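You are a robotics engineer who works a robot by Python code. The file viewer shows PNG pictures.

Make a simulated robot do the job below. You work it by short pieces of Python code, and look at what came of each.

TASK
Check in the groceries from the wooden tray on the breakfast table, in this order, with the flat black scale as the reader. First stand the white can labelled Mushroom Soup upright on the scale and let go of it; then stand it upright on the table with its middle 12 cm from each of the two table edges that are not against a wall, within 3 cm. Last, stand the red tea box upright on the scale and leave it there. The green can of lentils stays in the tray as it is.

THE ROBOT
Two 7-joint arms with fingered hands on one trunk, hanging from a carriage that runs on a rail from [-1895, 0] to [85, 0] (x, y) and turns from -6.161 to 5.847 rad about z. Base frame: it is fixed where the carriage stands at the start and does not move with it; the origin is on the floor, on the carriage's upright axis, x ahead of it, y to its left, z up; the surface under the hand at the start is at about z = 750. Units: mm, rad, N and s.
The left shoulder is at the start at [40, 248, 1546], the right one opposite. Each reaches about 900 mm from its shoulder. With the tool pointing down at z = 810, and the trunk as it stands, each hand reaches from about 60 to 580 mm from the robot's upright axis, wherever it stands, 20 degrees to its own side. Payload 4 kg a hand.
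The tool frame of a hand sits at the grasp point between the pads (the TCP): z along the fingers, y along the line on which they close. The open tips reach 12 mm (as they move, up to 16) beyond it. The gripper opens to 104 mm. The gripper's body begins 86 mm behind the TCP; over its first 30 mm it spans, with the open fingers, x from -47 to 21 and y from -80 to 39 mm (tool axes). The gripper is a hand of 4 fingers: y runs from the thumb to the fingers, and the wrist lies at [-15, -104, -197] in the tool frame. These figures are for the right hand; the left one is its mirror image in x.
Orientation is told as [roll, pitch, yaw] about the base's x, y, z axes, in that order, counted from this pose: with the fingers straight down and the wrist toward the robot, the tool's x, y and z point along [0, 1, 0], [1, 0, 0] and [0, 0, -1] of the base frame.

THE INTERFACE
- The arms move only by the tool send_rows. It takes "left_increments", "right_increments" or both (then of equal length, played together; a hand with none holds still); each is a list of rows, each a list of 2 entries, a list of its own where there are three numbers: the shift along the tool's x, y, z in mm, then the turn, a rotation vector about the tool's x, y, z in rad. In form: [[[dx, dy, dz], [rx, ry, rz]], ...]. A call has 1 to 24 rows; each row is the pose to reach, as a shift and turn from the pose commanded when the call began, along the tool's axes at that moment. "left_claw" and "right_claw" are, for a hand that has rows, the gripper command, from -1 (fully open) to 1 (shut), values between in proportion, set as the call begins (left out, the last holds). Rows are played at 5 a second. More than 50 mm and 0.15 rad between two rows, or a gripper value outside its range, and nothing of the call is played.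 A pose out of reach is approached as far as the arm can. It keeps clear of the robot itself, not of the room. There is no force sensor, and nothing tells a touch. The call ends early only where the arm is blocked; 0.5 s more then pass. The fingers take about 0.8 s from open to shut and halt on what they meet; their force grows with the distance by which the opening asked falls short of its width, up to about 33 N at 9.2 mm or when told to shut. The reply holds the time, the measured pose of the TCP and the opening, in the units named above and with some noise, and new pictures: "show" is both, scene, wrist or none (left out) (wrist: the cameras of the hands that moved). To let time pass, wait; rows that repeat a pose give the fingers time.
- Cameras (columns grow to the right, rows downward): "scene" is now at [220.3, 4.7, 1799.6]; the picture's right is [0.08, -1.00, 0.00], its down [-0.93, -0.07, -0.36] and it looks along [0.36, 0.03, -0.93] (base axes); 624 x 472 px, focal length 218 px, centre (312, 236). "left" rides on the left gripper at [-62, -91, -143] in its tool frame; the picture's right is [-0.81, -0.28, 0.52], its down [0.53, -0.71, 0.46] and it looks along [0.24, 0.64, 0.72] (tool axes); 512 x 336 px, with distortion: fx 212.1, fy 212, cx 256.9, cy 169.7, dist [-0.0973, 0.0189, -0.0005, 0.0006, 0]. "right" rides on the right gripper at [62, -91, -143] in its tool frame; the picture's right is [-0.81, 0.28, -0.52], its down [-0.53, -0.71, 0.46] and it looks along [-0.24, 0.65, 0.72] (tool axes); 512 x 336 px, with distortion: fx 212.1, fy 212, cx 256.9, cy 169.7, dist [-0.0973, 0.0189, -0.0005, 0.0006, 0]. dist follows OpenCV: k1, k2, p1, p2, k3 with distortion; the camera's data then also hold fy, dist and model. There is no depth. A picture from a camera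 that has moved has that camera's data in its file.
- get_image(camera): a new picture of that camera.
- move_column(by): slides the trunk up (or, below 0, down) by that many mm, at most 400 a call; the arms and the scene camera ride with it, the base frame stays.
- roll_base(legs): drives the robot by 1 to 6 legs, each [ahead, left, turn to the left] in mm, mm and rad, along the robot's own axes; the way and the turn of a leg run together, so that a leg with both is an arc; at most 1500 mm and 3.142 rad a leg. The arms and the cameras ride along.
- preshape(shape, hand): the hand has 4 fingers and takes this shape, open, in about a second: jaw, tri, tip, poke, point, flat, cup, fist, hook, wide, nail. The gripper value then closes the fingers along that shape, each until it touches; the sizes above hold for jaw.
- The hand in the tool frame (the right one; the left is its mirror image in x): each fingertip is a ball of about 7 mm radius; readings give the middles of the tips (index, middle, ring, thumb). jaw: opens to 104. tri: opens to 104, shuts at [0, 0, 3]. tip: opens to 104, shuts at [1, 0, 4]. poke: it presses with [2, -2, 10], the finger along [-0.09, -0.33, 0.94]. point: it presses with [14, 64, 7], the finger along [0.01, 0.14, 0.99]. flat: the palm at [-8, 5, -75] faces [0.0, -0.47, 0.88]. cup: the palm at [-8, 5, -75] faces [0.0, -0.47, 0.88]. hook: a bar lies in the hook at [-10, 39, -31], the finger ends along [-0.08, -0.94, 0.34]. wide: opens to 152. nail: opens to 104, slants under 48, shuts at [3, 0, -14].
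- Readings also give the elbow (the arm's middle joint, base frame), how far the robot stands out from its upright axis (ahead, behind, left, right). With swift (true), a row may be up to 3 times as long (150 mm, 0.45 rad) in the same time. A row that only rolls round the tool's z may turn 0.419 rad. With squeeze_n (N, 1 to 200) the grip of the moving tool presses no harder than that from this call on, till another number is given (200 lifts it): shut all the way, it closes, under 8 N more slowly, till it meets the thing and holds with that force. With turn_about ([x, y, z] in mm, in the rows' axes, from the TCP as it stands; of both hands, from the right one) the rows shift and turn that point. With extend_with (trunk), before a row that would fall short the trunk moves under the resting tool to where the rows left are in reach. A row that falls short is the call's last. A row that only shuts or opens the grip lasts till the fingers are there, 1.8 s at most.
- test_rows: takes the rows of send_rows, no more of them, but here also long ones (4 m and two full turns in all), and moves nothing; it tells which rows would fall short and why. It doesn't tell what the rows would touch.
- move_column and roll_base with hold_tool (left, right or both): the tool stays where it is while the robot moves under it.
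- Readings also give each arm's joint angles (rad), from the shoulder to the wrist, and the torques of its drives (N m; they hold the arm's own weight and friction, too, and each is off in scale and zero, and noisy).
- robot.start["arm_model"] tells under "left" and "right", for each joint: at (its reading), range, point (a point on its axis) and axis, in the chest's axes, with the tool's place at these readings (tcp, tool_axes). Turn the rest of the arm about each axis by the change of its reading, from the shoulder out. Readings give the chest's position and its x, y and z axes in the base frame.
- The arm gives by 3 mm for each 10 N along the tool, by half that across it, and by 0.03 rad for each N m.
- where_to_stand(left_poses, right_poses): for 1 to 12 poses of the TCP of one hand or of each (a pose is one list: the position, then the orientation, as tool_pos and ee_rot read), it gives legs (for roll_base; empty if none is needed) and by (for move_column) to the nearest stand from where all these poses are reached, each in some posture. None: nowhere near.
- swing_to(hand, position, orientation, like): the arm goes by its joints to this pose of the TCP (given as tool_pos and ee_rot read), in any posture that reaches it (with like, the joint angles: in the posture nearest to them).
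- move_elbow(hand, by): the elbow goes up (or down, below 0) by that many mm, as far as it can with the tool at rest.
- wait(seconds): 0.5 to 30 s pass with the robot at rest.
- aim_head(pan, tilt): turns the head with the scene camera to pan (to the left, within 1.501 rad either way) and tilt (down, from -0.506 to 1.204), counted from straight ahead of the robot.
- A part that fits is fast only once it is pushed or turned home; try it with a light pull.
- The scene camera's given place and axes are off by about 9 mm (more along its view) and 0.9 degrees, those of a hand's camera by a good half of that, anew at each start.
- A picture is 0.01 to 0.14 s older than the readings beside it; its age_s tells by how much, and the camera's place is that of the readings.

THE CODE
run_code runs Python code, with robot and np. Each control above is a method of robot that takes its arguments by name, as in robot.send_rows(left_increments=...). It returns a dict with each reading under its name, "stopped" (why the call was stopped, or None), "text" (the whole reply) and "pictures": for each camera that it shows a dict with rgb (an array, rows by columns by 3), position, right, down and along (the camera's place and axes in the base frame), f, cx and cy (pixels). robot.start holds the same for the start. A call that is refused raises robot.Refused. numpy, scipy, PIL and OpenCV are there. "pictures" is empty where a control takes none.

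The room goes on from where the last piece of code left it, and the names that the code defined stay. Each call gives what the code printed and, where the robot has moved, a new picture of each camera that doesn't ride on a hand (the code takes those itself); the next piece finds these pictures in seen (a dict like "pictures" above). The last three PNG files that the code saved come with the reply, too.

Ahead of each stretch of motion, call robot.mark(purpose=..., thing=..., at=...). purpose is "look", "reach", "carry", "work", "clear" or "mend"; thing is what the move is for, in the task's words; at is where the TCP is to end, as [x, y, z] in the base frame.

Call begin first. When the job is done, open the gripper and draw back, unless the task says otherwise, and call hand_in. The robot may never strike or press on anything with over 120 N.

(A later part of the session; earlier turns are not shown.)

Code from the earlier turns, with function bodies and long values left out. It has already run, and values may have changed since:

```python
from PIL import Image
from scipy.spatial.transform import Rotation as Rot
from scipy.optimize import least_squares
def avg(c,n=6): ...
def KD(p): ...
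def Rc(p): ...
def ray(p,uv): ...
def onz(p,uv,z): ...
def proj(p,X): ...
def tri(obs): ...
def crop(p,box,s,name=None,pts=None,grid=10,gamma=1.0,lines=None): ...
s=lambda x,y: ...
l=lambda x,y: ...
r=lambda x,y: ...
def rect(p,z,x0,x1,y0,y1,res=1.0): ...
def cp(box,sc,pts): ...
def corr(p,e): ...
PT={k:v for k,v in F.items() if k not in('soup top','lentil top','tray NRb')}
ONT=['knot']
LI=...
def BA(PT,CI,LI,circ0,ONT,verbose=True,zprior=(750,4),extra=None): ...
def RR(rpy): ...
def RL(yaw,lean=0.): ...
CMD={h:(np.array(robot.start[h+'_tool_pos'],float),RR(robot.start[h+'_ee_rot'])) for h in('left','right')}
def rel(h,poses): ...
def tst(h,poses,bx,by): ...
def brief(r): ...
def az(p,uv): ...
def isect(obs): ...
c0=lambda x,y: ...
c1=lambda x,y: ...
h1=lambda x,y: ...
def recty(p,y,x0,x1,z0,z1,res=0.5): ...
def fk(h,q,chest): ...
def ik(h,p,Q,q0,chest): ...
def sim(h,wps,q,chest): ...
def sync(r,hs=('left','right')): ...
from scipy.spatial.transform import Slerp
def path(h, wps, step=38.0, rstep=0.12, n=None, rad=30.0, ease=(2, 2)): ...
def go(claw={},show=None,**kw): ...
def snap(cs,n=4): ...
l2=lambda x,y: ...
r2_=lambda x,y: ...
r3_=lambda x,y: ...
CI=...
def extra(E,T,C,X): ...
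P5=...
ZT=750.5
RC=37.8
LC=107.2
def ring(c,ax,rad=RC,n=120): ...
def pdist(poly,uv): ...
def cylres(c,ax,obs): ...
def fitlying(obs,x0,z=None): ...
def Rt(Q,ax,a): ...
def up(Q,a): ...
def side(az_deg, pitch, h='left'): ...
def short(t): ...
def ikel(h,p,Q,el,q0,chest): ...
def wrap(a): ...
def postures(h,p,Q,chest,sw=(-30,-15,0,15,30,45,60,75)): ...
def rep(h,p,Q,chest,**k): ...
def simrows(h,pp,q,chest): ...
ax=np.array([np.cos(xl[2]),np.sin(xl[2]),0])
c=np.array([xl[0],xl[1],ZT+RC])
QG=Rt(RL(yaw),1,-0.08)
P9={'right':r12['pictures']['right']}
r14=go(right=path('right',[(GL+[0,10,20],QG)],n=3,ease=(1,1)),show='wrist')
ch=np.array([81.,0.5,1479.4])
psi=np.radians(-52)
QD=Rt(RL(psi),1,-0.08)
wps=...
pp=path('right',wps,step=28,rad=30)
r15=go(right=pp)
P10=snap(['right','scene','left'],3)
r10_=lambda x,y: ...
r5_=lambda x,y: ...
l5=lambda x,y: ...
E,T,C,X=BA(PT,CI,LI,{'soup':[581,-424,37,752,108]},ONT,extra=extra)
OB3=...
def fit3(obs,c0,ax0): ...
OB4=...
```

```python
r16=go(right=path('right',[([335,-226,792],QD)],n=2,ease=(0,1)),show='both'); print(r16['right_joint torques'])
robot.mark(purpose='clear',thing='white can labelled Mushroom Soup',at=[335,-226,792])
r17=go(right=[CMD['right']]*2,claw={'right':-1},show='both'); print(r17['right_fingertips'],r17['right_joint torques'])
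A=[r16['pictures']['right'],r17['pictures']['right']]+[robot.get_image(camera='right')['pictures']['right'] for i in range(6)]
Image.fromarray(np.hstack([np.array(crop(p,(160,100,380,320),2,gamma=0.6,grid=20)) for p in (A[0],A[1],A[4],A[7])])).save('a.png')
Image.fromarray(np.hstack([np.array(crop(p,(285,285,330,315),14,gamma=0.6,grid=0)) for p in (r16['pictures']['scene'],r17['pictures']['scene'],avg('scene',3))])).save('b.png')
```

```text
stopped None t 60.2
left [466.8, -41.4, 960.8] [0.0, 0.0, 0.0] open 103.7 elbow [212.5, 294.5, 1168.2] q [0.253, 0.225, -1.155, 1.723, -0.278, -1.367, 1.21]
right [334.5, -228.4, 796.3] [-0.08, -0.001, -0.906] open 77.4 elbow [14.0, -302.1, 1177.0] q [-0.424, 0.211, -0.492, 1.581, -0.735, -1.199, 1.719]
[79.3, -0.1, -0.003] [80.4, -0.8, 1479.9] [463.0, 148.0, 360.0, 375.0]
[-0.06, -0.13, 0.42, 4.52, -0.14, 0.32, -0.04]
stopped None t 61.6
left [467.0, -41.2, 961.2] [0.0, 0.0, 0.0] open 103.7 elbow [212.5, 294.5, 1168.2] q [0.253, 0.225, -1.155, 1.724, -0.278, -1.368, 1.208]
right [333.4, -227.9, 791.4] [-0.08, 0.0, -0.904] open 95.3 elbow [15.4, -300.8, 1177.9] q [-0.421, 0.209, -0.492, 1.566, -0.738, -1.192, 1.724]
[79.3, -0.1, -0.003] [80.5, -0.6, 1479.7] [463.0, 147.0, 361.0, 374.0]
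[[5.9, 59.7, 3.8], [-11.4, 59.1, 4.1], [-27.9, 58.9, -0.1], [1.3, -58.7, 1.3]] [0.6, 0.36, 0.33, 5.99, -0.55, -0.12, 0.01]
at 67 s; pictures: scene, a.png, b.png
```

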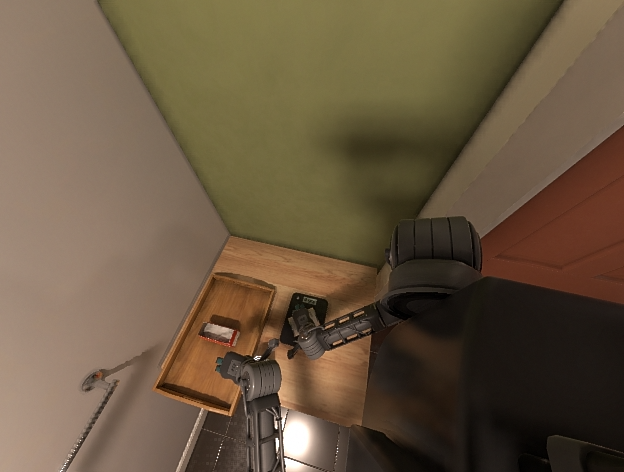

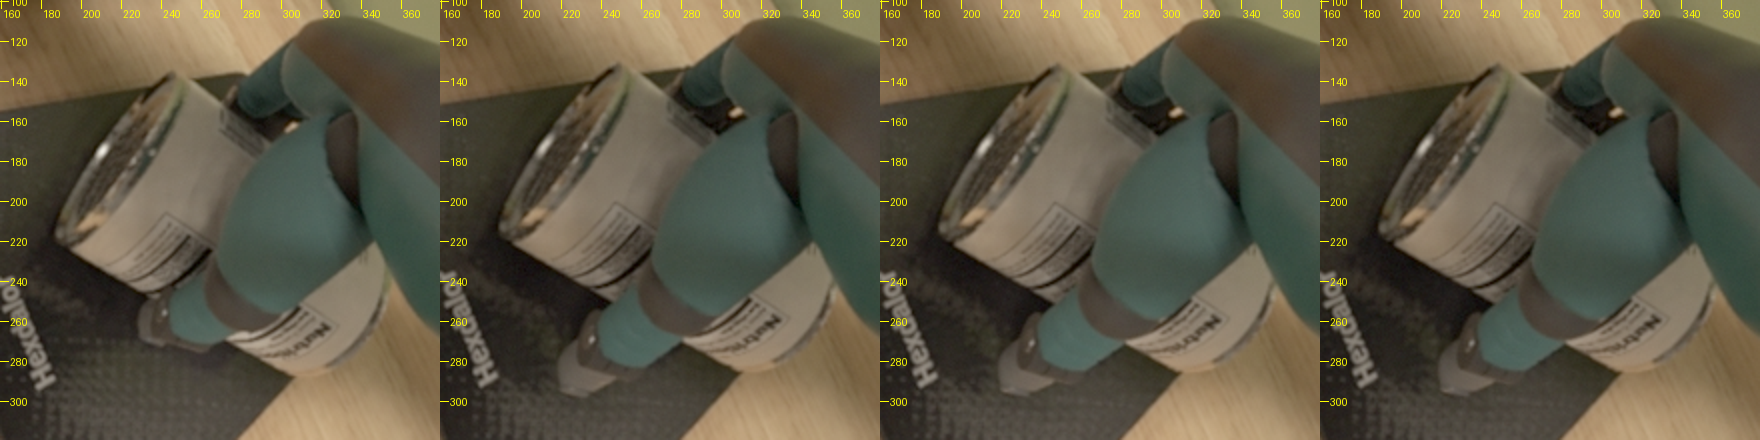

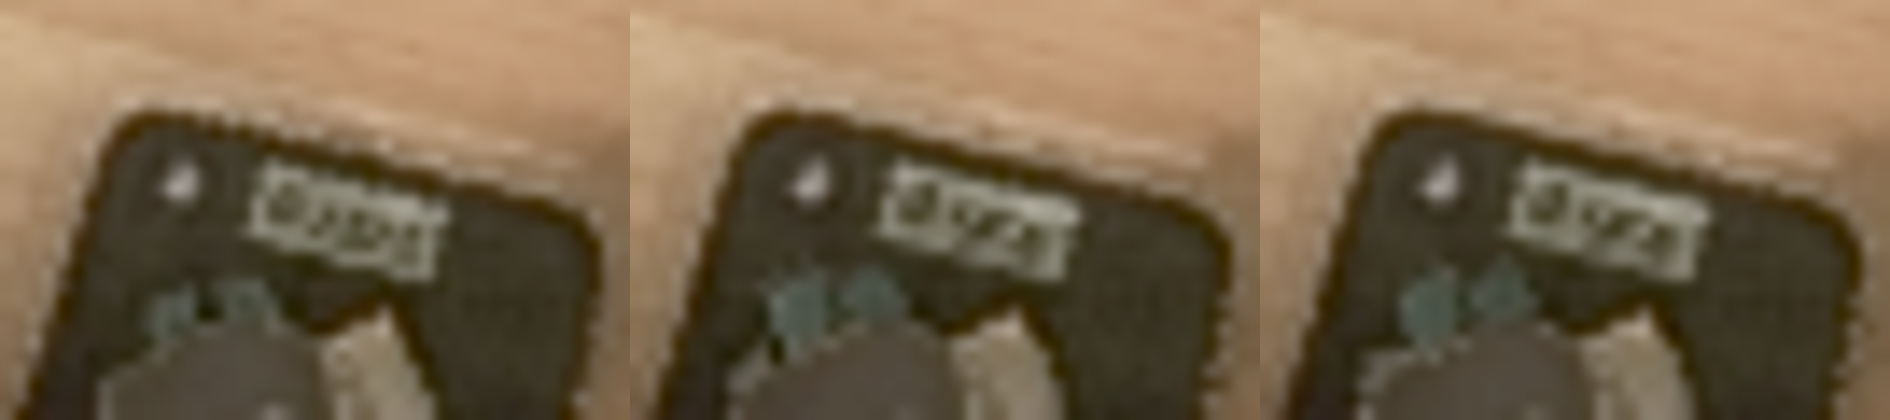

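```python
Pn=snap(['right'],3); crop(Pn['right'],(160,100,380,320),5,'r.png',gamma=0.6,grid=20)
cc=np.array([325,-231,806.]); aa=np.array([np.cos(np.radians(-141.5)),np.sin(np.radians(-141.5)),0]); psiL=np.radians(-51.5)
QL=Rt(RL(psiL),1,0.2); GLl=cc+aa*12+[0,0,-13]; preL=GLl-QL[:,2]*85
sync(r17,['left'])
Qp=RL(-0.55)
pr=path('right',[([337,-226,875],QD),([450,-275,925],RL(-0.8)),([560,-350,955],RL(-0.62)),([600,-405,965],Qp)],step=40,rad=35)
pl=path('left',[([400,-110,975],Rt(RL(psiL/2),1,0.1)),(preL+[0,0,100],QL)],step=36,rad=40)
delay=8; pl2=[CMD['left']]*delay+pl; n=max(len(pr),len(pl2)); pr2=pr+[pr[-1]]*(n-len(pr)); pl2+= [pl2[-1]]*(n-len(pl2)); print(n)
def balls(h,p,Q):
    m=1 if h=='right' else -1
    B=[((-10,60,-15),32),((0,-55,-15),22),((-10,10,-85),55),((-12,-45,-135),45),((-15,-104,-197),58),((62,-91,-148),26)]
    return [(p+Q@np.array([b[0]*m,b[1],b[2]]),r_) for b,r_ in B]
o=simrows('right',pr2,r17['right_joint angles'],ch)
for (p,el,d,q,e),(p2,Q2),(p1,Q1) in zip(o,pl2,pr2):
    print(p,el,round(d),'| left',p2,'gap',round(min(np.linalg.norm(a-b)-ra-rb for a,ra in balls('right',p1,Q1) for b,rb in balls('left',p2,Q2))))
print(robot.test_rows(right_increments=rel('right',pr2),left_increments=rel('left',pl2))['text'])
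```

```text
19
[ 335.3 -226.   804.8] [  10.1 -302.5 1177.8] 148 | left [467.  -41.2 961.2] gap 57
[ 335.9 -226.   830.3] [   1.  -307.8 1182.4] 142 | left [467.  -41.2 961.2] gap 52
[ 342.  -228.3  864.7] [  -5.7 -314.  1186.5] 136 | left [467.  -41.2 961.2] gap 32
[ 364.2 -237.8  886.9] [   0.7 -324.  1186.3] 126 | left [467.  -41.2 961.2] gap 17
[ 396.6 -251.9  901.4] [  16.9 -334.2 1182.9] 116 | left [467.  -41.2 961.2] gap 9
[ 429.1 -266.1  915.6] [  35.  -344.1 1180.2] 108 | left [467.  -41.2 961.2] gap 15
[ 460.9 -283.2  927.5] [  54.9 -355.4 1179. ] 103 | left [467.  -41.2 961.2] gap 34
[ 492.  -303.6  936.4] [  77.  -368.6 1179.9] 102 | left [467.  -41.2 961.2] gap 63
[ 522.8 -324.7  944.9] [  99.7 -381.4 1182.9] 109 | left [461.5 -46.9 962.3] gap 95
[ 552.4 -347.1  952.9] [ 121.9 -393.9 1188.1] 121 | left [450.4 -58.2 964.6] gap 125
[ 577.7 -374.4  959.4] [ 140.6 -406.9 1195.7] 133 | left [433.8 -75.3 968. ] gap 146
[ 592.6 -394.8  963.1] [ 151.8 -415.8 1201.8] 141 | left [417.2 -92.4 971.4] gap 160
[ 600. -405.  965.] [ 157.5 -419.9 1205.1] 146 | left [ 399.7 -112.6  974. ] gap 163
[ 600. -405.  965.] [ 157.5 -419.9 1205.1] 146 | left [ 381.  -137.1  975.2] gap 156
[ 600. -405.  965.] [ 157.5 -419.9 1205.1] 146 | left [ 361.4 -165.   975.5] gap 142
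[ 600. -405.  965.] [ 157.5 -419.9 1205.1] 146 | left [ 341.7 -193.   975.8] gap 134
[ 600. -405.  965.] [ 157.5 -419.9 1205.1] 146 | left [ 322.1 -221.   976. ] gap 131
[ 600. -405.  965.] [ 157.5 -419.9 1205.1] 146 | left [ 308.9 -239.7  976.2] gap 132
[ 600. -405.  965.] [ 157.5 -419.9 1205.1] 146 | left [ 302.4 -249.   976.3] gap 133
every row is in reach
left fingertips at the last pose, as now bent (base frame): [[335.0, -297.0, 972.0], [348.0, -288.0, 974.0], [361.0, -279.0, 982.0], [266.0, -202.0, 974.0]]
right fingertips at the last pose, as now bent (base frame): [[654.0, -431.0, 962.0], [645.0, -445.0, 961.0], [636.0, -460.0, 965.0], [550.0, -374.0, 964.0]]
at 71 s; pictures: scene, r.png
```

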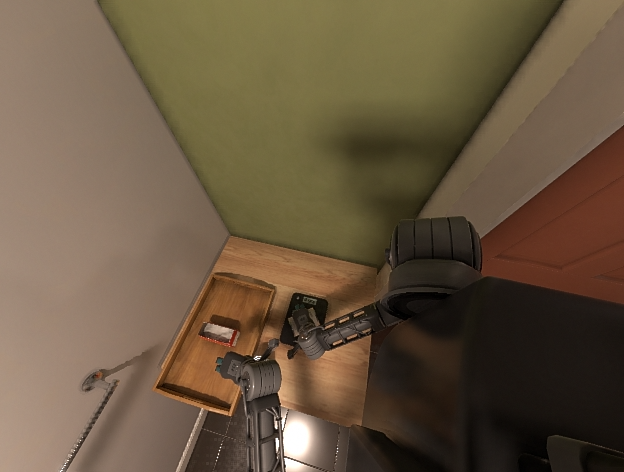

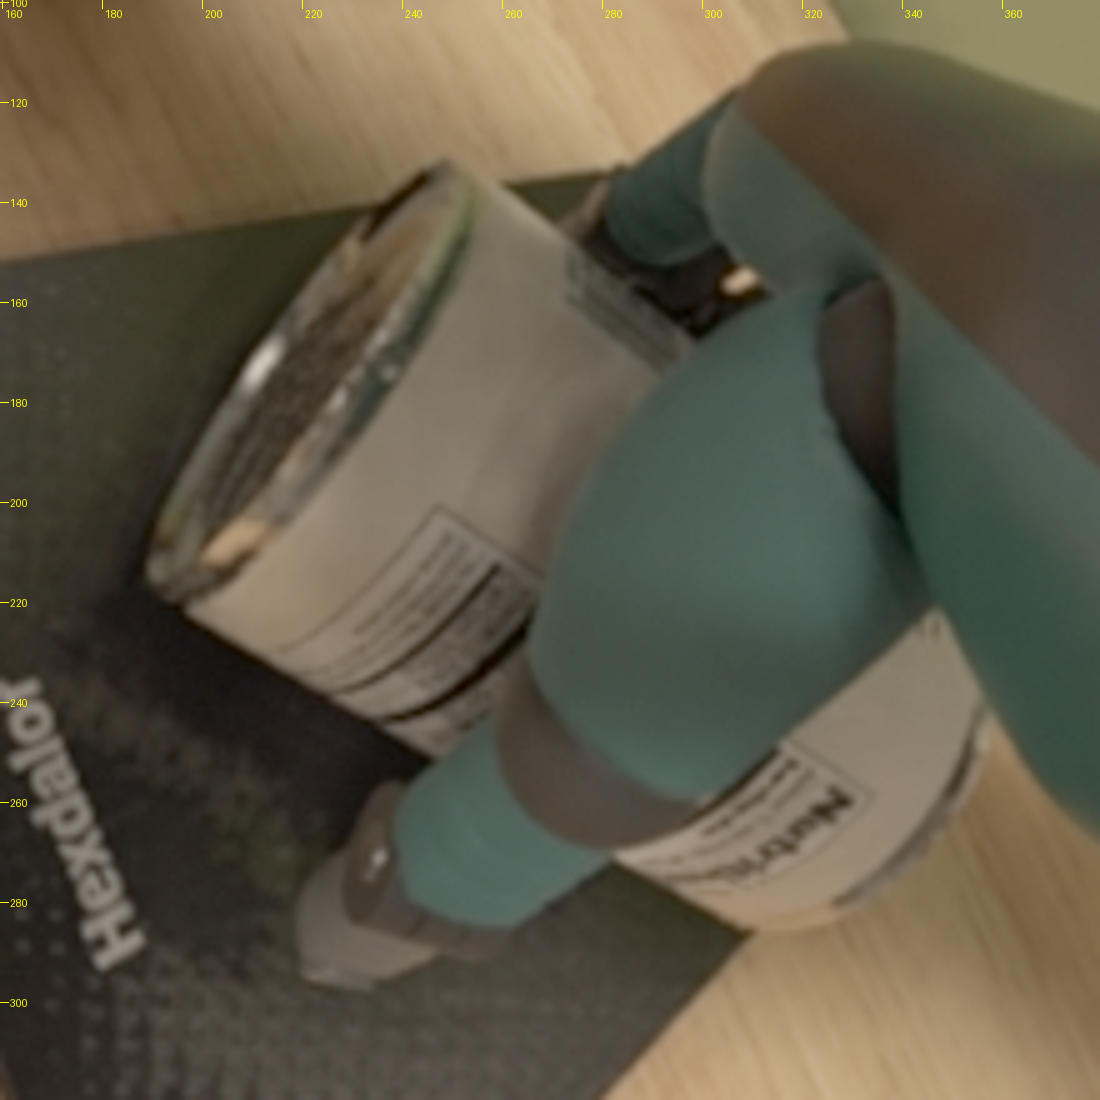

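```python
pr=path('right',[([337,-226,878],QD),([455,-305,885],RL(-0.85)),([560,-360,940],RL(-0.68)),([600,-400,965],RL(-0.6))],step=40,rad=28)
delay=8; pl2=[CMD['left']]*delay+pl; n=max(len(pr),len(pl2)); pr2=pr+[pr[-1]]*(n-len(pr)); pl2+= [pl2[-1]]*(n-len(pl2))
o=simrows('right',pr2,r17['right_joint angles'],ch)
gaps=[min(np.linalg.norm(a-b)-ra-rb for a,ra in balls('right',p1,Q1) for b,rb in balls('left',p2,Q2)) for (p2,Q2),(p1,Q1) in zip(pl2,pr2)]
print(np.round(gaps),[round(x[2]) for x in o],np.array([p for p,_ in pr[:6]]))
t=robot.test_rows(right_increments=rel('right',pr2),left_increments=rel('left',pl2))['text']; print(t)
if min(gaps)>25 and min(x[2] for x in o)>92 and 'every row' in t:
    robot.mark(purpose='mend',thing='white can labelled Mushroom Soup, to be turned upright by the left hand',at=GLl.round().tolist())
    r18=go(right=pr2,left=pl2,claw={'left':-1}); print(r18['right_joint torques'])
    el=r18['right_elbow']
    if r18['stopped'] is None and np.hypot(max(el[0]-15,0),max(el[1]+450,0))>110:
        r19=robot.move_column(by=-100); brief(r19); sync(r19); print(r19['right_joint torques'])
    P11=snap(['left','scene'],3)
    q=corr(P11['left'],E['left'])
    crop(P11['left'],(150,100,430,336),5,'l.png',pts=proj(q,np.vstack([ring(cc+aa*LC/2,aa,n=36),ring(cc-aa*LC/2,aa,n=36)])),gamma=0.7)
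    crop(P11['left'],(0,0,512,336),3,'l2.png',grid=20,gamma=0.8)
```

```text
[ 57.  52.  34.  22.  21.  32.  52.  73.  99. 126. 144. 158. 161. 149.
 136. 129. 127. 129. 131.] [148, 142, 136, 126, 116, 108, 105, 104, 111, 123, 136, 144, 149, 149, 149, 149, 149, 149, 149] [[ 335.3 -226.   804.7]
 [ 335.9 -226.   830.2]
 [ 339.5 -227.9  865.3]
 [ 360.8 -242.   879.4]
 [ 392.6 -263.2  881.3]
 [ 424.3 -284.5  883.2]]
every row is in reach
left fingertips at the last pose, as now bent (base frame): [[335.0, -297.0, 972.0], [348.0, -288.0, 974.0], [361.0, -279.0, 982.0], [266.0, -202.0, 974.0]]
right fingertips at the last pose, as now bent (base frame): [[652.0, -429.0, 962.0], [643.0, -443.0, 961.0], [633.0, -457.0, 965.0], [552.0, -367.0, 964.0]]
at 73 s; pictures: scene
```

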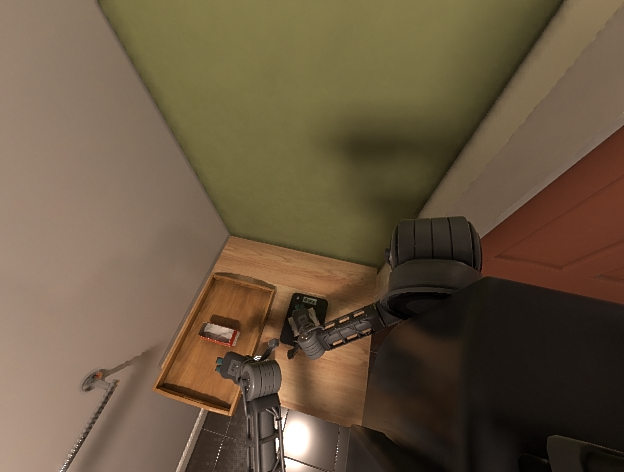

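```python
pr=path('right',[([335,-228,878],QD),([405,-295,880],RL(-0.9)),([550,-352,930],RL(-0.72)),([600,-400,965],RL(-0.6))],step=40,rad=28)
delay=8; pl2=[CMD['left']]*delay+pl; n=max(len(pr),len(pl2)); pr2=pr+[pr[-1]]*(n-len(pr)); pl2+= [pl2[-1]]*(n-len(pl2))
o=simrows('right',pr2,r17['right_joint angles'],ch)
gaps=[min(np.linalg.norm(a-b)-ra-rb for a,ra in balls('right',p1,Q1) for b,rb in balls('left',p2,Q2)) for (p2,Q2),(p1,Q1) in zip(pl2,pr2)]
print(np.round(gaps),[round(x[2]) for x in o],np.array([p for p,_ in pr[:6]]))
t=robot.test_rows(right_increments=rel('right',pr2),left_increments=rel('left',pl2))['text']; print(t)
if min(gaps)>22 and min(x[2] for x in o)>92 and 'every row' in t:
    robot.mark(purpose='mend',thing='white can labelled Mushroom Soup, to be turned upright by the left hand',at=GLl.round().tolist())
    r18=go(right=pr2,left=pl2,claw={'left':-1}); print(r18['right_joint torques'])
    el=r18['right_elbow']
    if r18['stopped'] is None and np.hypot(max(el[0]-15,0),max(el[1]+450,0))>110:
        r19=robot.move_column(by=-100); brief(r19); sync(r19); print(r19['right_joint torques'])
    P11=snap(['left','scene'],3)
    q=corr(P11['left'],E['left'])
    crop(P11['left'],(150,100,430,336),5,'l.png',pts=proj(q,np.vstack([ring(cc+aa*LC/2,aa,n=36),ring(cc-aa*LC/2,aa,n=36)])),gamma=0.7)
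    crop(P11['left'],(0,0,512,336),3,'l2.png',grid=20,gamma=0.8)
```

```text
[ 57.  54.  36.  30.  37.  48.  58.  75.  98. 126. 145. 158. 161. 149.
 136. 129. 127. 129. 131.] [147, 141, 134, 122, 108, 97, 93, 98, 110, 126, 136, 145, 149, 149, 149, 149, 149, 149, 149] [[ 335.  -226.3  804.9]
 [ 335.  -226.9  830.6]
 [ 337.6 -230.2  865.6]
 [ 356.4 -248.5  878.6]
 [ 384.3 -275.2  879.4]
 [ 414.3 -297.3  883.9]]
every row is in reach
left fingertips at the last pose, as now bent (base frame): [[335.0, -297.0, 972.0], [348.0, -288.0, 974.0], [361.0, -279.0, 982.0], [266.0, -202.0, 974.0]]
right fingertips at the last pose, as now bent (base frame): [[652.0, -429.0, 962.0], [643.0, -443.0, 961.0], [633.0, -457.0, 965.0], [552.0, -367.0, 964.0]]
stopped None t 80.2
left [301.5, -248.6, 975.3] [0.204, -0.003, -0.893] open 103.7 elbow [244.9, 166.9, 1189.1] q [0.415, -0.152, -1.665, 1.496, -0.175, -1.283, 0.803]
right [600.1, -402.1, 965.2] [0.001, 0.004, -0.597] open 94.9 elbow [161.0, -416.6, 1205.9] q [0.04, 0.578, -0.244, 1.625, 0.056, -1.114, 0.965]
[79.3, -0.1, -0.003] [81.0, -1.0, 1477.4] [582.0, 94.0, 313.0, 495.0]
[8.86, 7.82, 5.34, 6.24, -0.42, 0.49, 0.04]
stopped None t 82.3
left [303.0, -248.3, 876.1] [0.202, -0.004, -0.893] open 103.7 elbow [247.1, 170.9, 1091.4] q [0.424, -0.15, -1.67, 1.501, -0.166, -1.286, 0.812]
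right [601.2, -400.3, 866.9] [0.001, 0.002, -0.597] open 94.9 elbow [160.4, -420.8, 1106.8] q [0.042, 0.586, -0.25, 1.628, 0.059, -1.115, 0.972]
[79.3, -0.1, -0.003] [80.3, -1.3, 1379.9] [582.0, 94.0, 312.0, 497.0]
[9.41, 7.39, 5.23, 5.99, -0.44, 0.54, 0.06]
at 85 s; pictures: scene, l.png, l2.png
```

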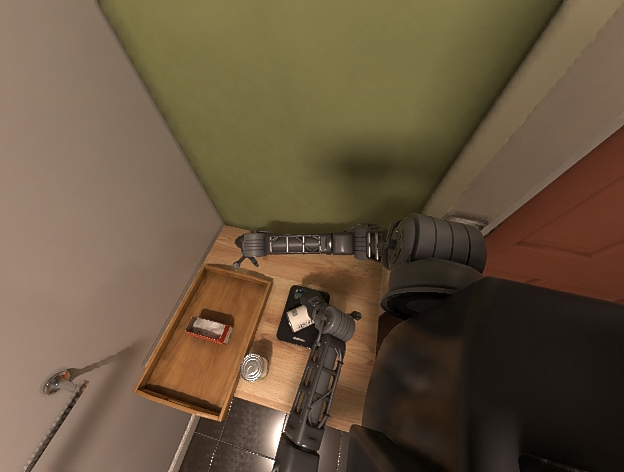

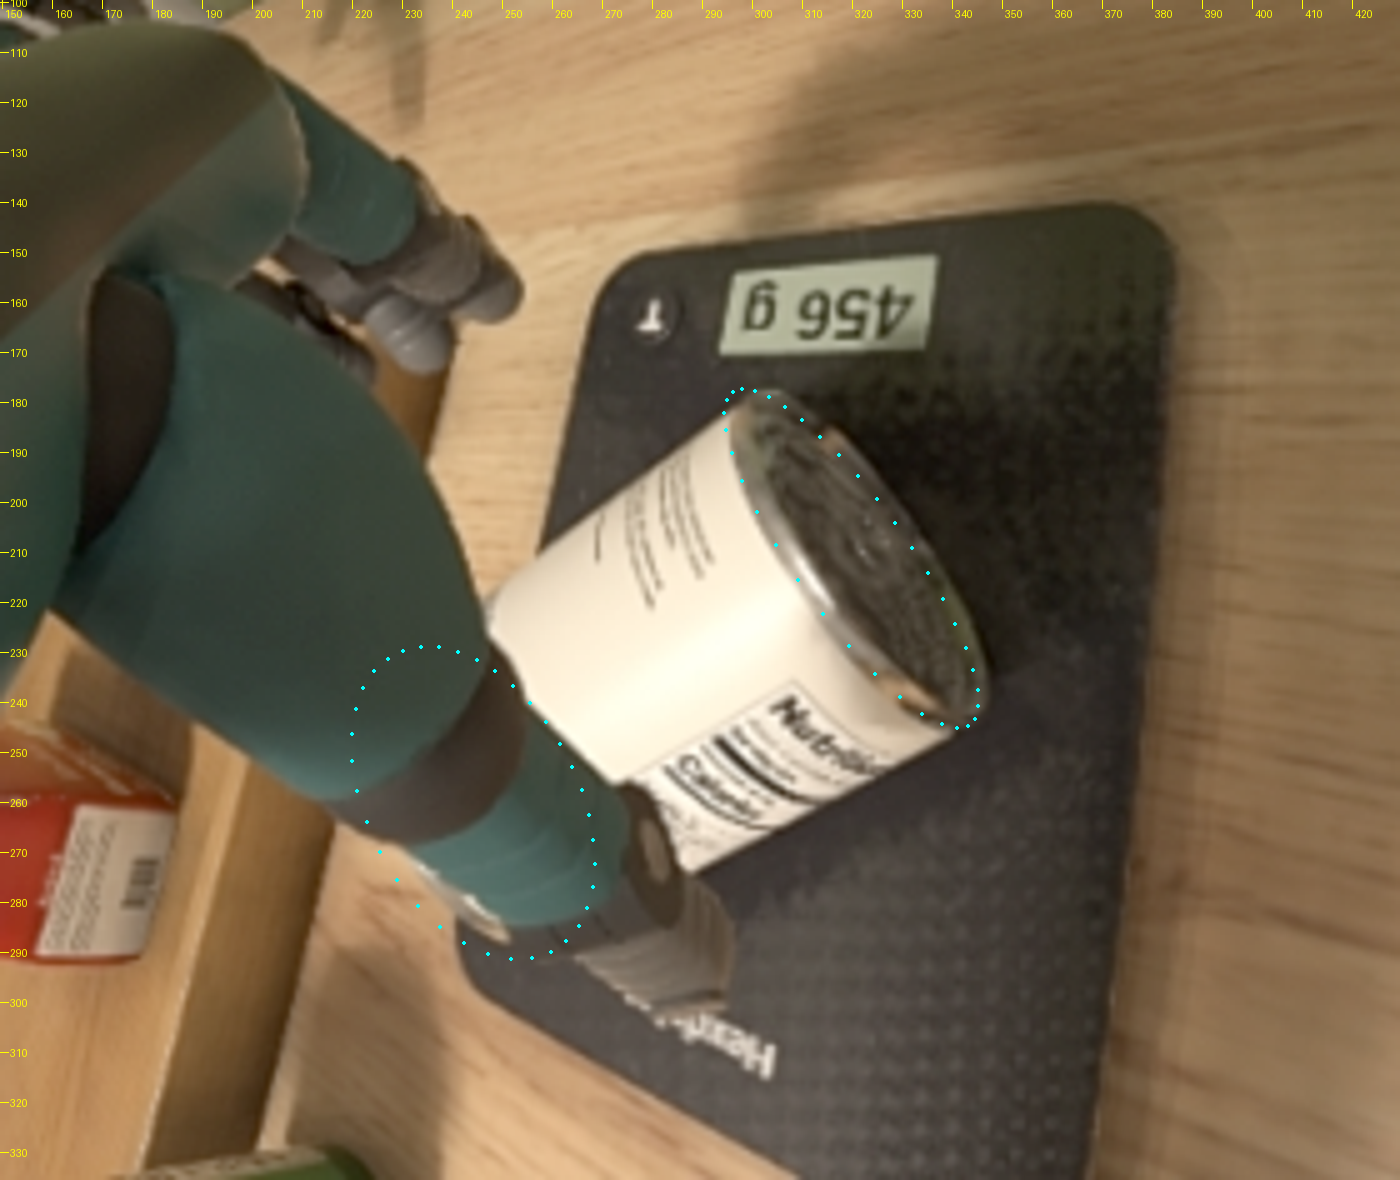

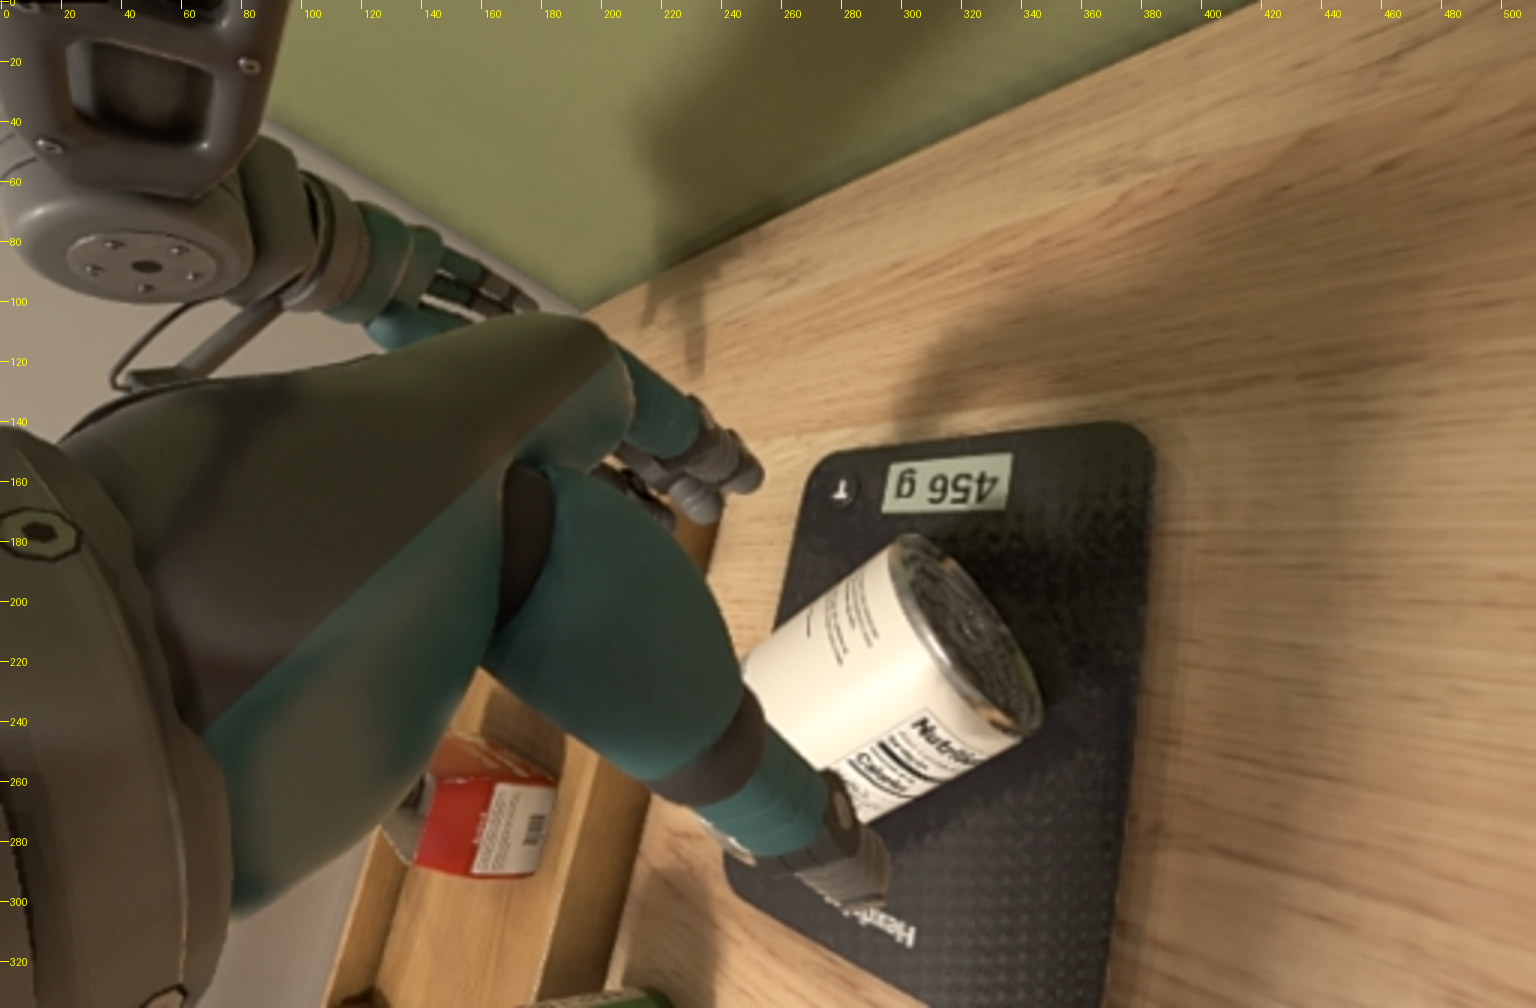

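```python
b11=(150,100); l11=lambda x,y:(P11['left'],cp(b11,5,[(x,y)])[0])
PT['T']=PT['T']+[l11(653,318)]; PT['disp1']=PT['disp1']+[l11(719,355)]; PT['disp2']=PT['disp2']+[l11(735,271)]; PT['H']=PT['H']+[l11(761,1058)]
PT['disp3']=[l11(938,254),r(613,1131),r5_(862,927)]; PT['disp4']=[l11(925,348),r(550,1099),r5_(811,905)]
RmL=RR(r19['left_ee_rot']); tipsL=[np.array(r19['left_tool_pos'])+RmL@np.array(f) for f in r19['left_fingertips']]
def extra2(E,T,C,X):
    u=proj(corr(P11['left'],E['left']),tipsL[:2]); return np.r_[extra(E,T,C,X),((u-np.array(cp(b11,5,[(492,290),(415,340)])))/1.5).ravel()]
LI[1][1].extend([(P11['left'],(1255/3,2/3)),(P11['left'],(590/3,310/3))])
E,T,C,X=BA(PT,CI,LI,{'soup':[581,-424,37,752,108]},ONT,extra=extra2)
OB5=[('top',P11['left'],cp(b11,5,[(728,410),(750,388),(790,400),(850,450),(920,530),(975,625),(990,690),(975,728),(920,718),(860,660),(795,575),(745,490)])),
('side',P11['left'],cp(b11,5,[(680,447),(600,508),(500,592),(920,752),(800,817),(700,870)])),('bot',P11['left'],cp(b11,5,[(420,875),(455,912),(500,942)]))]
cc,aa=fit3(OB5,cc,aa)
crop(P11['scene'],(420,180,520,260),10,'s.png',gamma=0.7)
```

```text
rms 0.9488869134884915
scene [ -0.7   1.4 -21. ] [-0.4, -0.2, -1.1]
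left [ 0.1 -0.7  9.6] [-0.4, -0.23, 0.05]
right [1.2 0.3 3.1] [-0.08, -0.25, 0.06]
table z,near,far,left,right [ 750.5   34.9  836.3   59.2 -579.5] yaw 0.0021 sd [1.8 2.9 2.9 2.3 2.9]
soup [ 582.5 -423.    37.6  750.5  107.9] [0.9 0.8 0.4 1.8 1. ]
box FL [709.4 -82.3 839.2] [2.5 1.1 2.5]
box FR [ 709.4 -131.   838.5] [1.4 1.  1.8]
box NR [ 582.4 -132.7  839.4] [1.6 0.9 2. ]
box NL [583.8 -83.7 838.7] [1.5 0.9 2.1]
box bNR [ 580.5 -136.6  761.5] [1.7 1.  2.6]
box bNL [580.3 -78.5 759.3] [2.1 1.  3.1]
tray NR [ 495.2 -338.3  791.4] [2.6 3.1 2.9]
tray FR [ 799.6 -335.5  793.3] [3.  1.3 3. ]
H [ 307.6 -157.6  766.9] [0.6 0.6 1.6]
r [ 344.5 -158.1  767.2] [0.7 0.8 2.3]
T [ 380.9 -333.3  769.4] [1.2 0.9 2.3]
knot [ 263.9 -120.   750.4] [0.8 0.8 1.9]
disp1 [ 356.6 -322.5  766.3] [1.1 0.9 2.3]
disp2 [ 356.6 -347.1  766.7] [1.1 1.  2.3]
tray inner [ 500.5 -329.7  801.7] [0.9 0.9 1.8]
disp3 [ 294.6 -346.7  767.4] [1.  1.2 2.3]
disp4 [ 295.4 -322.4  765.8] [1.  1.  2.3]
centre [ 324.5 -233.2  805.6] axis [-0.793, -0.608, 0.049] rms 0.38
at 85 s; pictures: s.png
```

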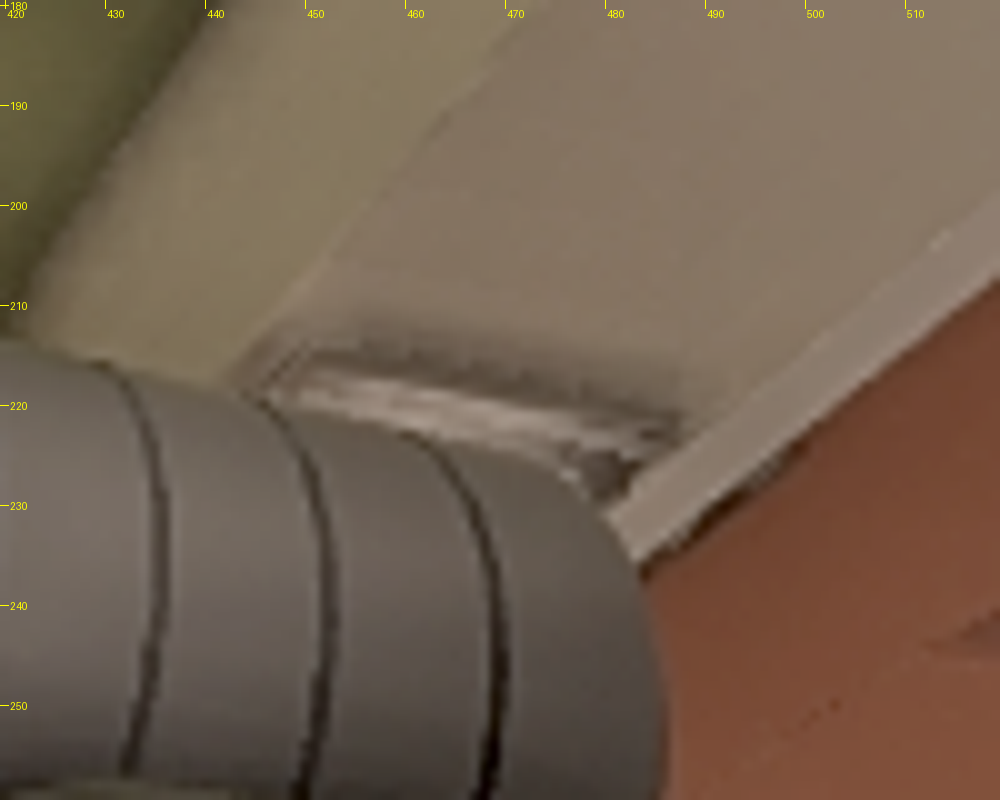

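```python
ZS=767.; aa=np.array([aa[0],aa[1],0]); aa/=np.linalg.norm(aa); cc=np.array([cc[0],cc[1],ZS+RC]); psiL=np.arctan2(aa[1],aa[0])+np.pi/2
QL=Rt(RL(psiL),1,0.2); GLl=cc+aa*11+[0,0,-13]
print(GLl,np.degrees(psiL))
robot.mark(purpose='mend',thing='white can labelled Mushroom Soup, to be turned upright by the left hand',at=GLl.round().tolist())
pp=path('left',[(GLl-QL[:,2]*60,QL),(GLl,QL)],step=24,ease=(1,2),rad=12)
t=robot.test_rows(left_increments=rel('left',pp))['text']; print(t)
if 'every row' in t:
    r20=go(left=pp,show='wrist')
    if r20['stopped'] is None:
        r21=go(left=[CMD['left']]*4,claw={'left':1},show='wrist'); print(r21['left_fingertips'],r20['left_joint torques'],r21['left_joint torques'])
        Image.fromarray(np.hstack([np.array(crop(p,(130,90,390,336),4,gamma=0.8,grid=20)) for p in (r20['pictures']['left'],r21['pictures']['left'])])).save('a.png')
```

```text
[ 315.7 -239.9  791.8] -52.52595105993614
every row is in reach
left fingertips at the last pose, as now bent (base frame): [[346.0, -289.0, 787.0], [360.0, -280.0, 790.0], [373.0, -271.0, 797.0], [280.0, -193.0, 790.0]]
stopped None t 87.5
left [314.5, -239.6, 790.9] [0.197, 0.002, -0.923] open 103.7 elbow [256.9, 163.9, 1097.9] q [0.457, -0.168, -1.775, 1.246, -0.157, -1.047, 0.937]
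right [600.2, -400.7, 864.5] [0.001, 0.002, -0.597] open 94.9 elbow [160.4, -420.8, 1106.8] q [0.044, 0.585, -0.251, 1.623, 0.058, -1.112, 0.972]
[79.3, -0.1, -0.003] [80.2, -1.2, 1380.0] [583.0, 94.0, 313.0, 496.0]
stopped None t 91.0
left [314.1, -239.1, 790.9] [0.196, 0.003, -0.923] open 55.4 elbow [254.0, 167.3, 1097.8] q [0.457, -0.166, -1.773, 1.25, -0.157, -1.047, 0.935]
right [600.0, -400.6, 864.5] [0.001, 0.004, -0.597] open 94.9 elbow [160.4, -420.8, 1106.8] q [0.044, 0.585, -0.251, 1.623, 0.059, -1.112, 0.972]
[79.3, -0.1, -0.003] [80.1, -1.2, 1379.9] [583.0, 94.0, 313.0, 496.0]
[[-4.7, 38.8, 4.1], [11.5, 37.9, 4.2], [28.3, 41.5, 0.3], [-0.8, -37.5, 3.5]] [3.7, -10.59, 3.14, 7.85, -0.68, 0.45, -0.17] [4.88, -11.45, 3.69, 9.02, -1.3, 0.64, -0.12]
at 91 s; pictures: scene
```

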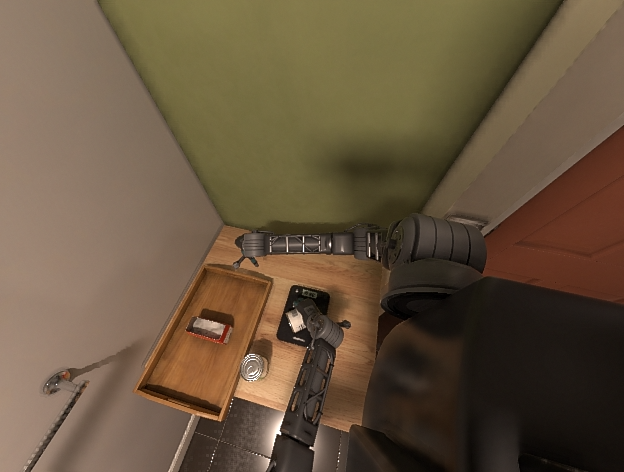

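```python
P12=snap(['left'],3)
Image.fromarray(np.hstack([np.array(crop(p,(130,90,390,336),4,gamma=0.8,grid=20)) for p in (r20['pictures']['left'],P12['left'])])).save('a.png')
print(r21['text'])
```

```text
time: 91.0
left_tool_pos: [314.1, -239.1, 790.9]
left_ee_rot: [0.196, 0.003, -0.923]
left_opening: 55.4
left_shape: jaw
left_fingertips: [[-4.7, 38.8, 4.1], [11.5, 37.9, 4.2], [28.3, 41.5, 0.3], [-0.8, -37.5, 3.5]]
left_joint angles: [0.457, -0.166, -1.773, 1.25, -0.157, -1.047, 0.935]
left_joint torques: [4.88, -11.45, 3.69, 9.02, -1.3, 0.64, -0.12]
left_elbow: [254.0, 167.3, 1097.8]
right_tool_pos: [600.0, -400.6, 864.5]
right_ee_rot: [0.001, 0.004, -0.597]
right_opening: 94.9
right_shape: jaw
right_fingertips: [[5.9, 59.7, 3.8], [-11.4, 59.1, 4.1], [-27.9, 58.9, -0.1], [1.3, -58.7, 1.3]]
right_joint angles: [0.044, 0.585, -0.251, 1.623, 0.059, -1.112, 0.972]
right_joint torques: [9.01, 7.91, 5.37, 6.16, -0.42, 0.46, 0.02]
right_elbow: [160.4, -420.8, 1106.8]
left joints allow a turn about the tool's z of: [1.396, 0.0]
trunk travel left (down, up): [-581.0, 182.0]
robot x, y, heading: [79.3, -0.1, -0.003]
stands out: [583.0, 94.0, 313.0, 496.0]
chest position: [80.1, -1.2, 1379.9]
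chest axes: [[1.0, 0.0, -0.0001], [0.0, 1.0, 0.0001], [0.0001, -0.0001, 1.0]]
head pan, tilt: [-1.349, 1.002]
at 94 s; pictures: none, as the robot has not moved
```

View /workdir/runs/start0/a.png

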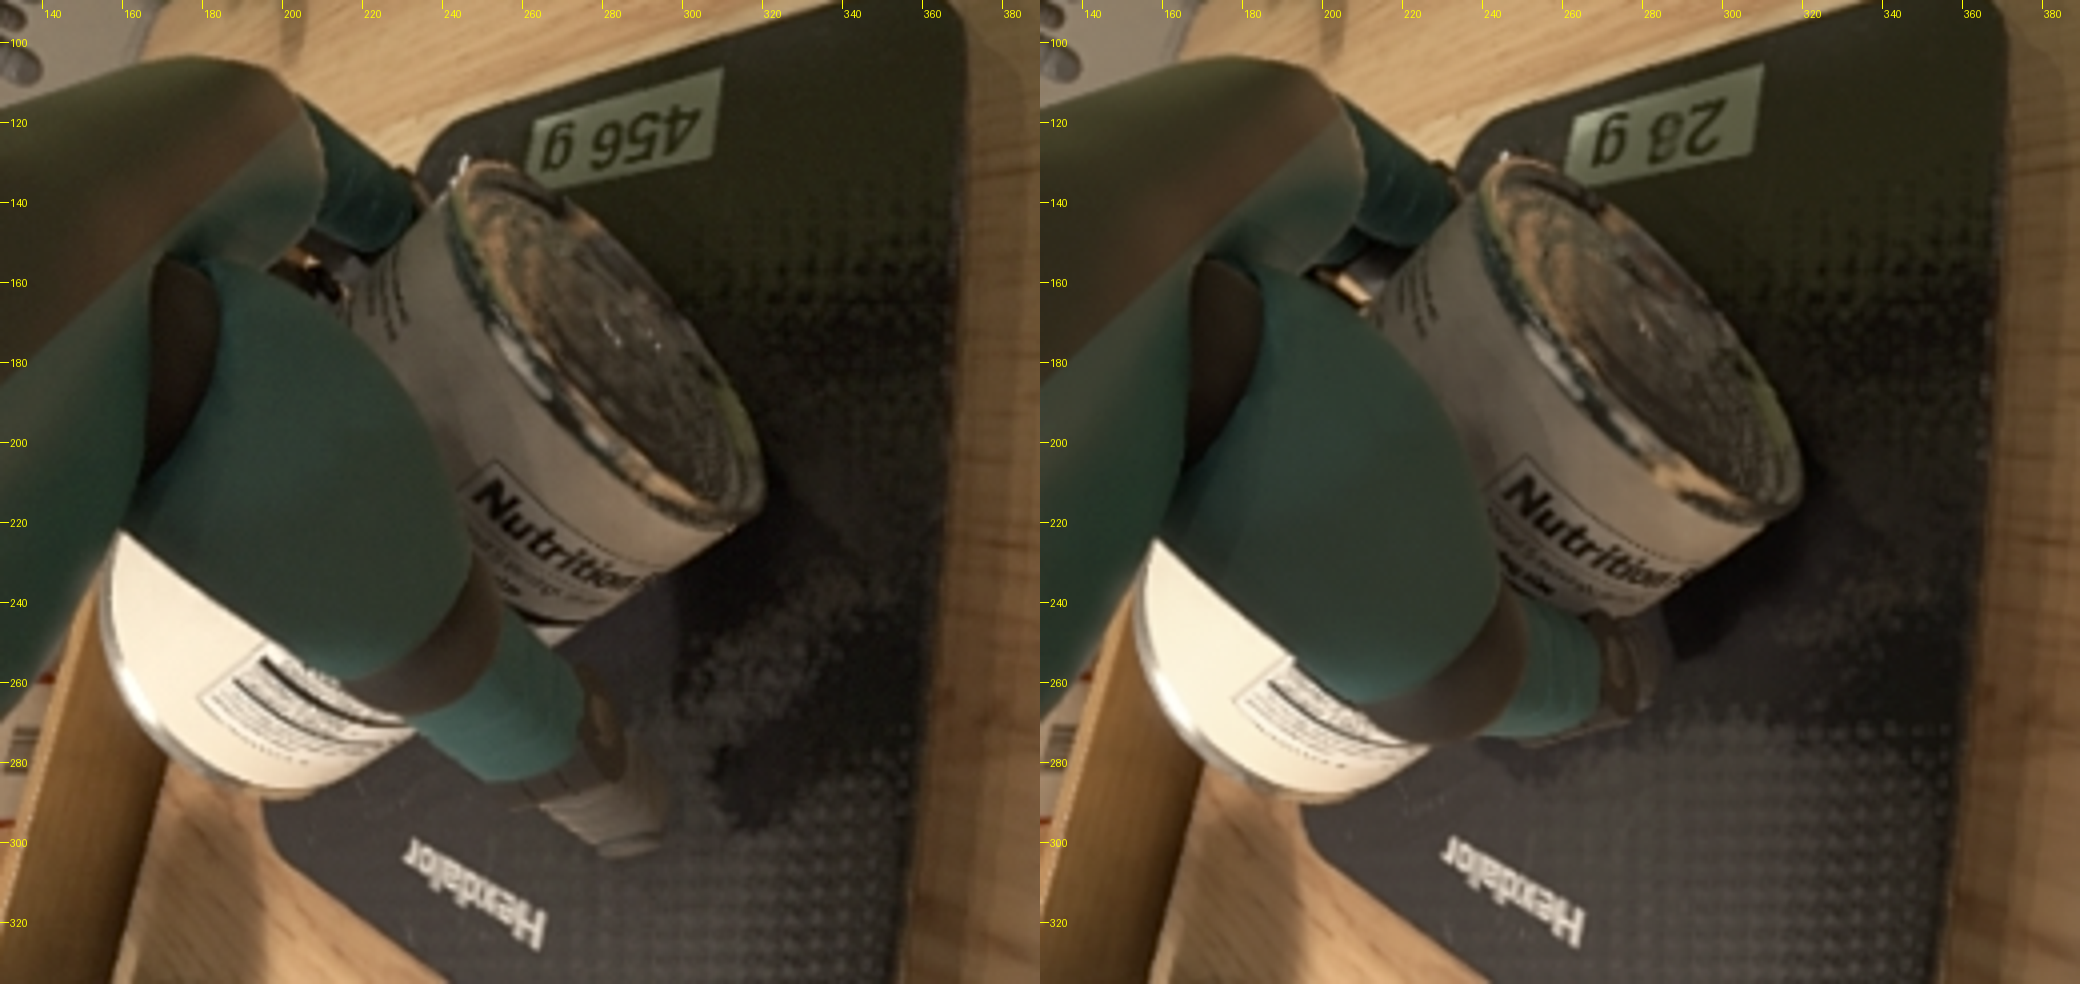

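```python
b12=(130,90); sh=lambda pts:[(x-1040,y) for x,y in pts]
OB6=[('top',P12['left'],cp(b12,4,sh([(1478,195),(1497,162),(1535,157),(1600,195),(1690,280),(1765,380),(1802,460),(1797,505),(1750,524),(1680,500),(1600,425),(1530,330),(1490,250)]))),
('bot',P12['left'],cp(b12,4,sh([(1135,610),(1142,680),(1180,740),(1240,785),(1310,803)]))),('side',P12['left'],cp(b12,4,sh([(1440,240),(1400,290),(1730,550),(1650,600),(1400,765)])))]
c6,a6=fit3(OB6,cc,aa)
pm=np.array(r21['left_tool_pos']); Qm=RR(r21['left_ee_rot'])
ct=Qm.T@(cc-pm); at=Qm.T@aa; print('can in tool',ct,at.round(3).tolist(),'| from picture',Qm.T@(c6-pm),(Qm.T@a6).round(3).tolist())
def Qup(az_deg,at):
    # tool orientation with the can's axis vertical and the fingers toward az
    zt=np.array([0,0,1.]); h=zt-at*(zt@at); h/=np.linalg.norm(h); A=np.array([at,h,np.cross(at,h)]).T
    a=np.radians(az_deg); hw=np.array([np.cos(a),np.sin(a),0]); B=np.array([[0,0,1.],hw,np.cross([0,0,1.],hw)]).T
    return B@A.T
def turnpath(az_deg,cend,n=20,clear=18,endclear=12):
    Q0=CMD['left'][1]; Q1=Qup(az_deg,at); sl=Slerp([0,1],Rot.from_matrix(np.array([Q0,Q1]))); c0=CMD['left'][0]+Q0@ct
    v=np.array([min(1,(i+0.5)/3.5,(n-i)/3.5) for i in range(n)]); v[0]=0; u=np.clip(np.cumsum(v)/v.sum(),0,1); out=[]
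    for i,ui in enumerate(u):
        Q=sl(ui).as_matrix(); az=abs((Q@at)[2]); cl=min(clear,7*(i+1)); 
        if i>=n-3: cl=clear+(endclear-clear)*(i-n+4)/3
        cen=np.r_[c0[:2]+(np.array(cend)-c0[:2])*ui,ZS+cl+RC*np.sqrt(max(0,1-az*az))+LC/2*az]
        out.append((cen-Q@ct,Q))
    return out
chL=np.array([80.1,-1.2,1379.9])
for az_ in (-115,-100,-90):
    tp=turnpath(az_,[325,-228]); print(az_,robot.test_rows(left_increments=rel('left',tp))['text'].split('\n')[0][:200])
    Q1=tp[-1][1]; rest=[(np.array([325,-228,ZS+LC/2])-Q1@ct,Q1),(np.array([155,-61,ZS+20+LC/2])-Q1@ct,Q1),(np.array([155,-61,ZT+LC/2])-Q1@ct,Q1),(np.array([155,-61,ZT+LC/2+10])-Q1@ct-Q1[:,2]*90,Q1)]
    print('   with the rest',robot.test_rows(left_increments=rel('left',tp+rest))['text'].split('\n')[0][:200])
    o=simrows('left',tp,r21['left_joint angles'],chL)
    for i in (4,8,12,16,19): print('    ',o[i][0],o[i][1],o[i][3].round(2).tolist(),round(o[i][4],3))
    print('    lowest hand',min((p+Q@np.array(b))[2] for p,Q in tp for b in [(47,74,-30),(47,60,0),(47,39,-116),(47,-80,-116),(75,-104,-197),(15,-104,-257)]))
```

```text
centre [ 324.7 -232.2  807.9] axis [-0.8, -0.6, 0.022] rms 1.35
can in tool [ 14.3   1.5 -11.3] [-0.981, 0.006, -0.195] | from picture [ 15.7   0.8 -14.2] [-0.976, -0.004, -0.217]
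-115 every row is in reach
   with the rest every row is in reach
     [ 313.9 -242.3  826.3] [ 261.1  210.8 1088.3] [0.46, -0.02, -1.67, 1.45, -0.07, -0.92, 1.02] 0.0
     [ 313.  -244.1  843.9] [ 251.3  253.8 1081.6] [0.41, 0.12, -1.56, 1.52, 0.04, -0.62, 1.13] 0.0
     [ 313.8 -243.9  853.4] [ 236.8  277.5 1077.1] [0.36, 0.19, -1.5, 1.46, 0.18, -0.25, 1.24] 0.0
     [ 316.3 -241.6  853.4] [ 231.8  274.8 1074.9] [0.35, 0.18, -1.53, 1.28, 0.33, 0.17, 1.37] 0.0
     [ 317.7 -239.9  844.4] [ 229.8  258.7 1073.2] [0.34, 0.13, -1.56, 1.12, 0.38, 0.39, 1.47] 0.0
    lowest hand 798.7218780170301
-100 every row is in reach
   with the rest every row is in reach
     [ 314.6 -243.   826. ] [ 254.9  211.1 1085.3] [0.44, -0.02, -1.67, 1.45, -0.15, -0.93, 1.09] 0.0
     [ 314.6 -245.5  843.6] [ 229.5  253.9 1072.9] [0.34, 0.12, -1.54, 1.53, -0.21, -0.64, 1.32] 0.0
     [ 316.3 -245.7  853.4] [ 174.5  271.  1059.4] [0.15, 0.17, -1.34, 1.49, -0.34, -0.29, 1.54] 0.0
     [ 319.4 -243.2  853.5] [ 110.2  247.4 1054.1] [-0.08, 0.08, -1.06, 1.32, -0.37, 0.13, 1.64] 0.0
     [ 321.  -241.4  844.4] [  98.4  226.2 1055.4] [-0.12, 0.01, -0.97, 1.17, -0.32, 0.33, 1.65] 0.0
    lowest hand 798.72187801703
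-90 every row is in reach
   with the rest every row is in reach
     [ 315.  -243.5  825.7] [ 250.7  210.7 1083.5] [0.42, -0.02, -1.67, 1.45, -0.21, -0.94, 1.13] 0.0
     [ 315.8 -246.3  843.4] [ 216.7  251.8 1068.7] [0.3, 0.11, -1.54, 1.52, -0.37, -0.67, 1.44] 0.0
     [ 318.1 -246.6  853.4] [ 140.6  261.5 1054.9] [0.04, 0.13, -1.27, 1.48, -0.71, -0.32, 1.81] 0.0
     [ 321.7 -243.9  853.6] [  26.2  183.9 1074.3] [-0.37, -0.13, -0.71, 1.31, -1.0, 0.25, 1.87] 0.0
     [ 323.4 -241.9  844.4] [  22.7  152.9 1083.5] [-0.4, -0.24, -0.55, 1.17, -0.9, 0.46, 1.79] 0.0
    lowest hand 798.7218778380039
at 98 s; pictures: scene
```

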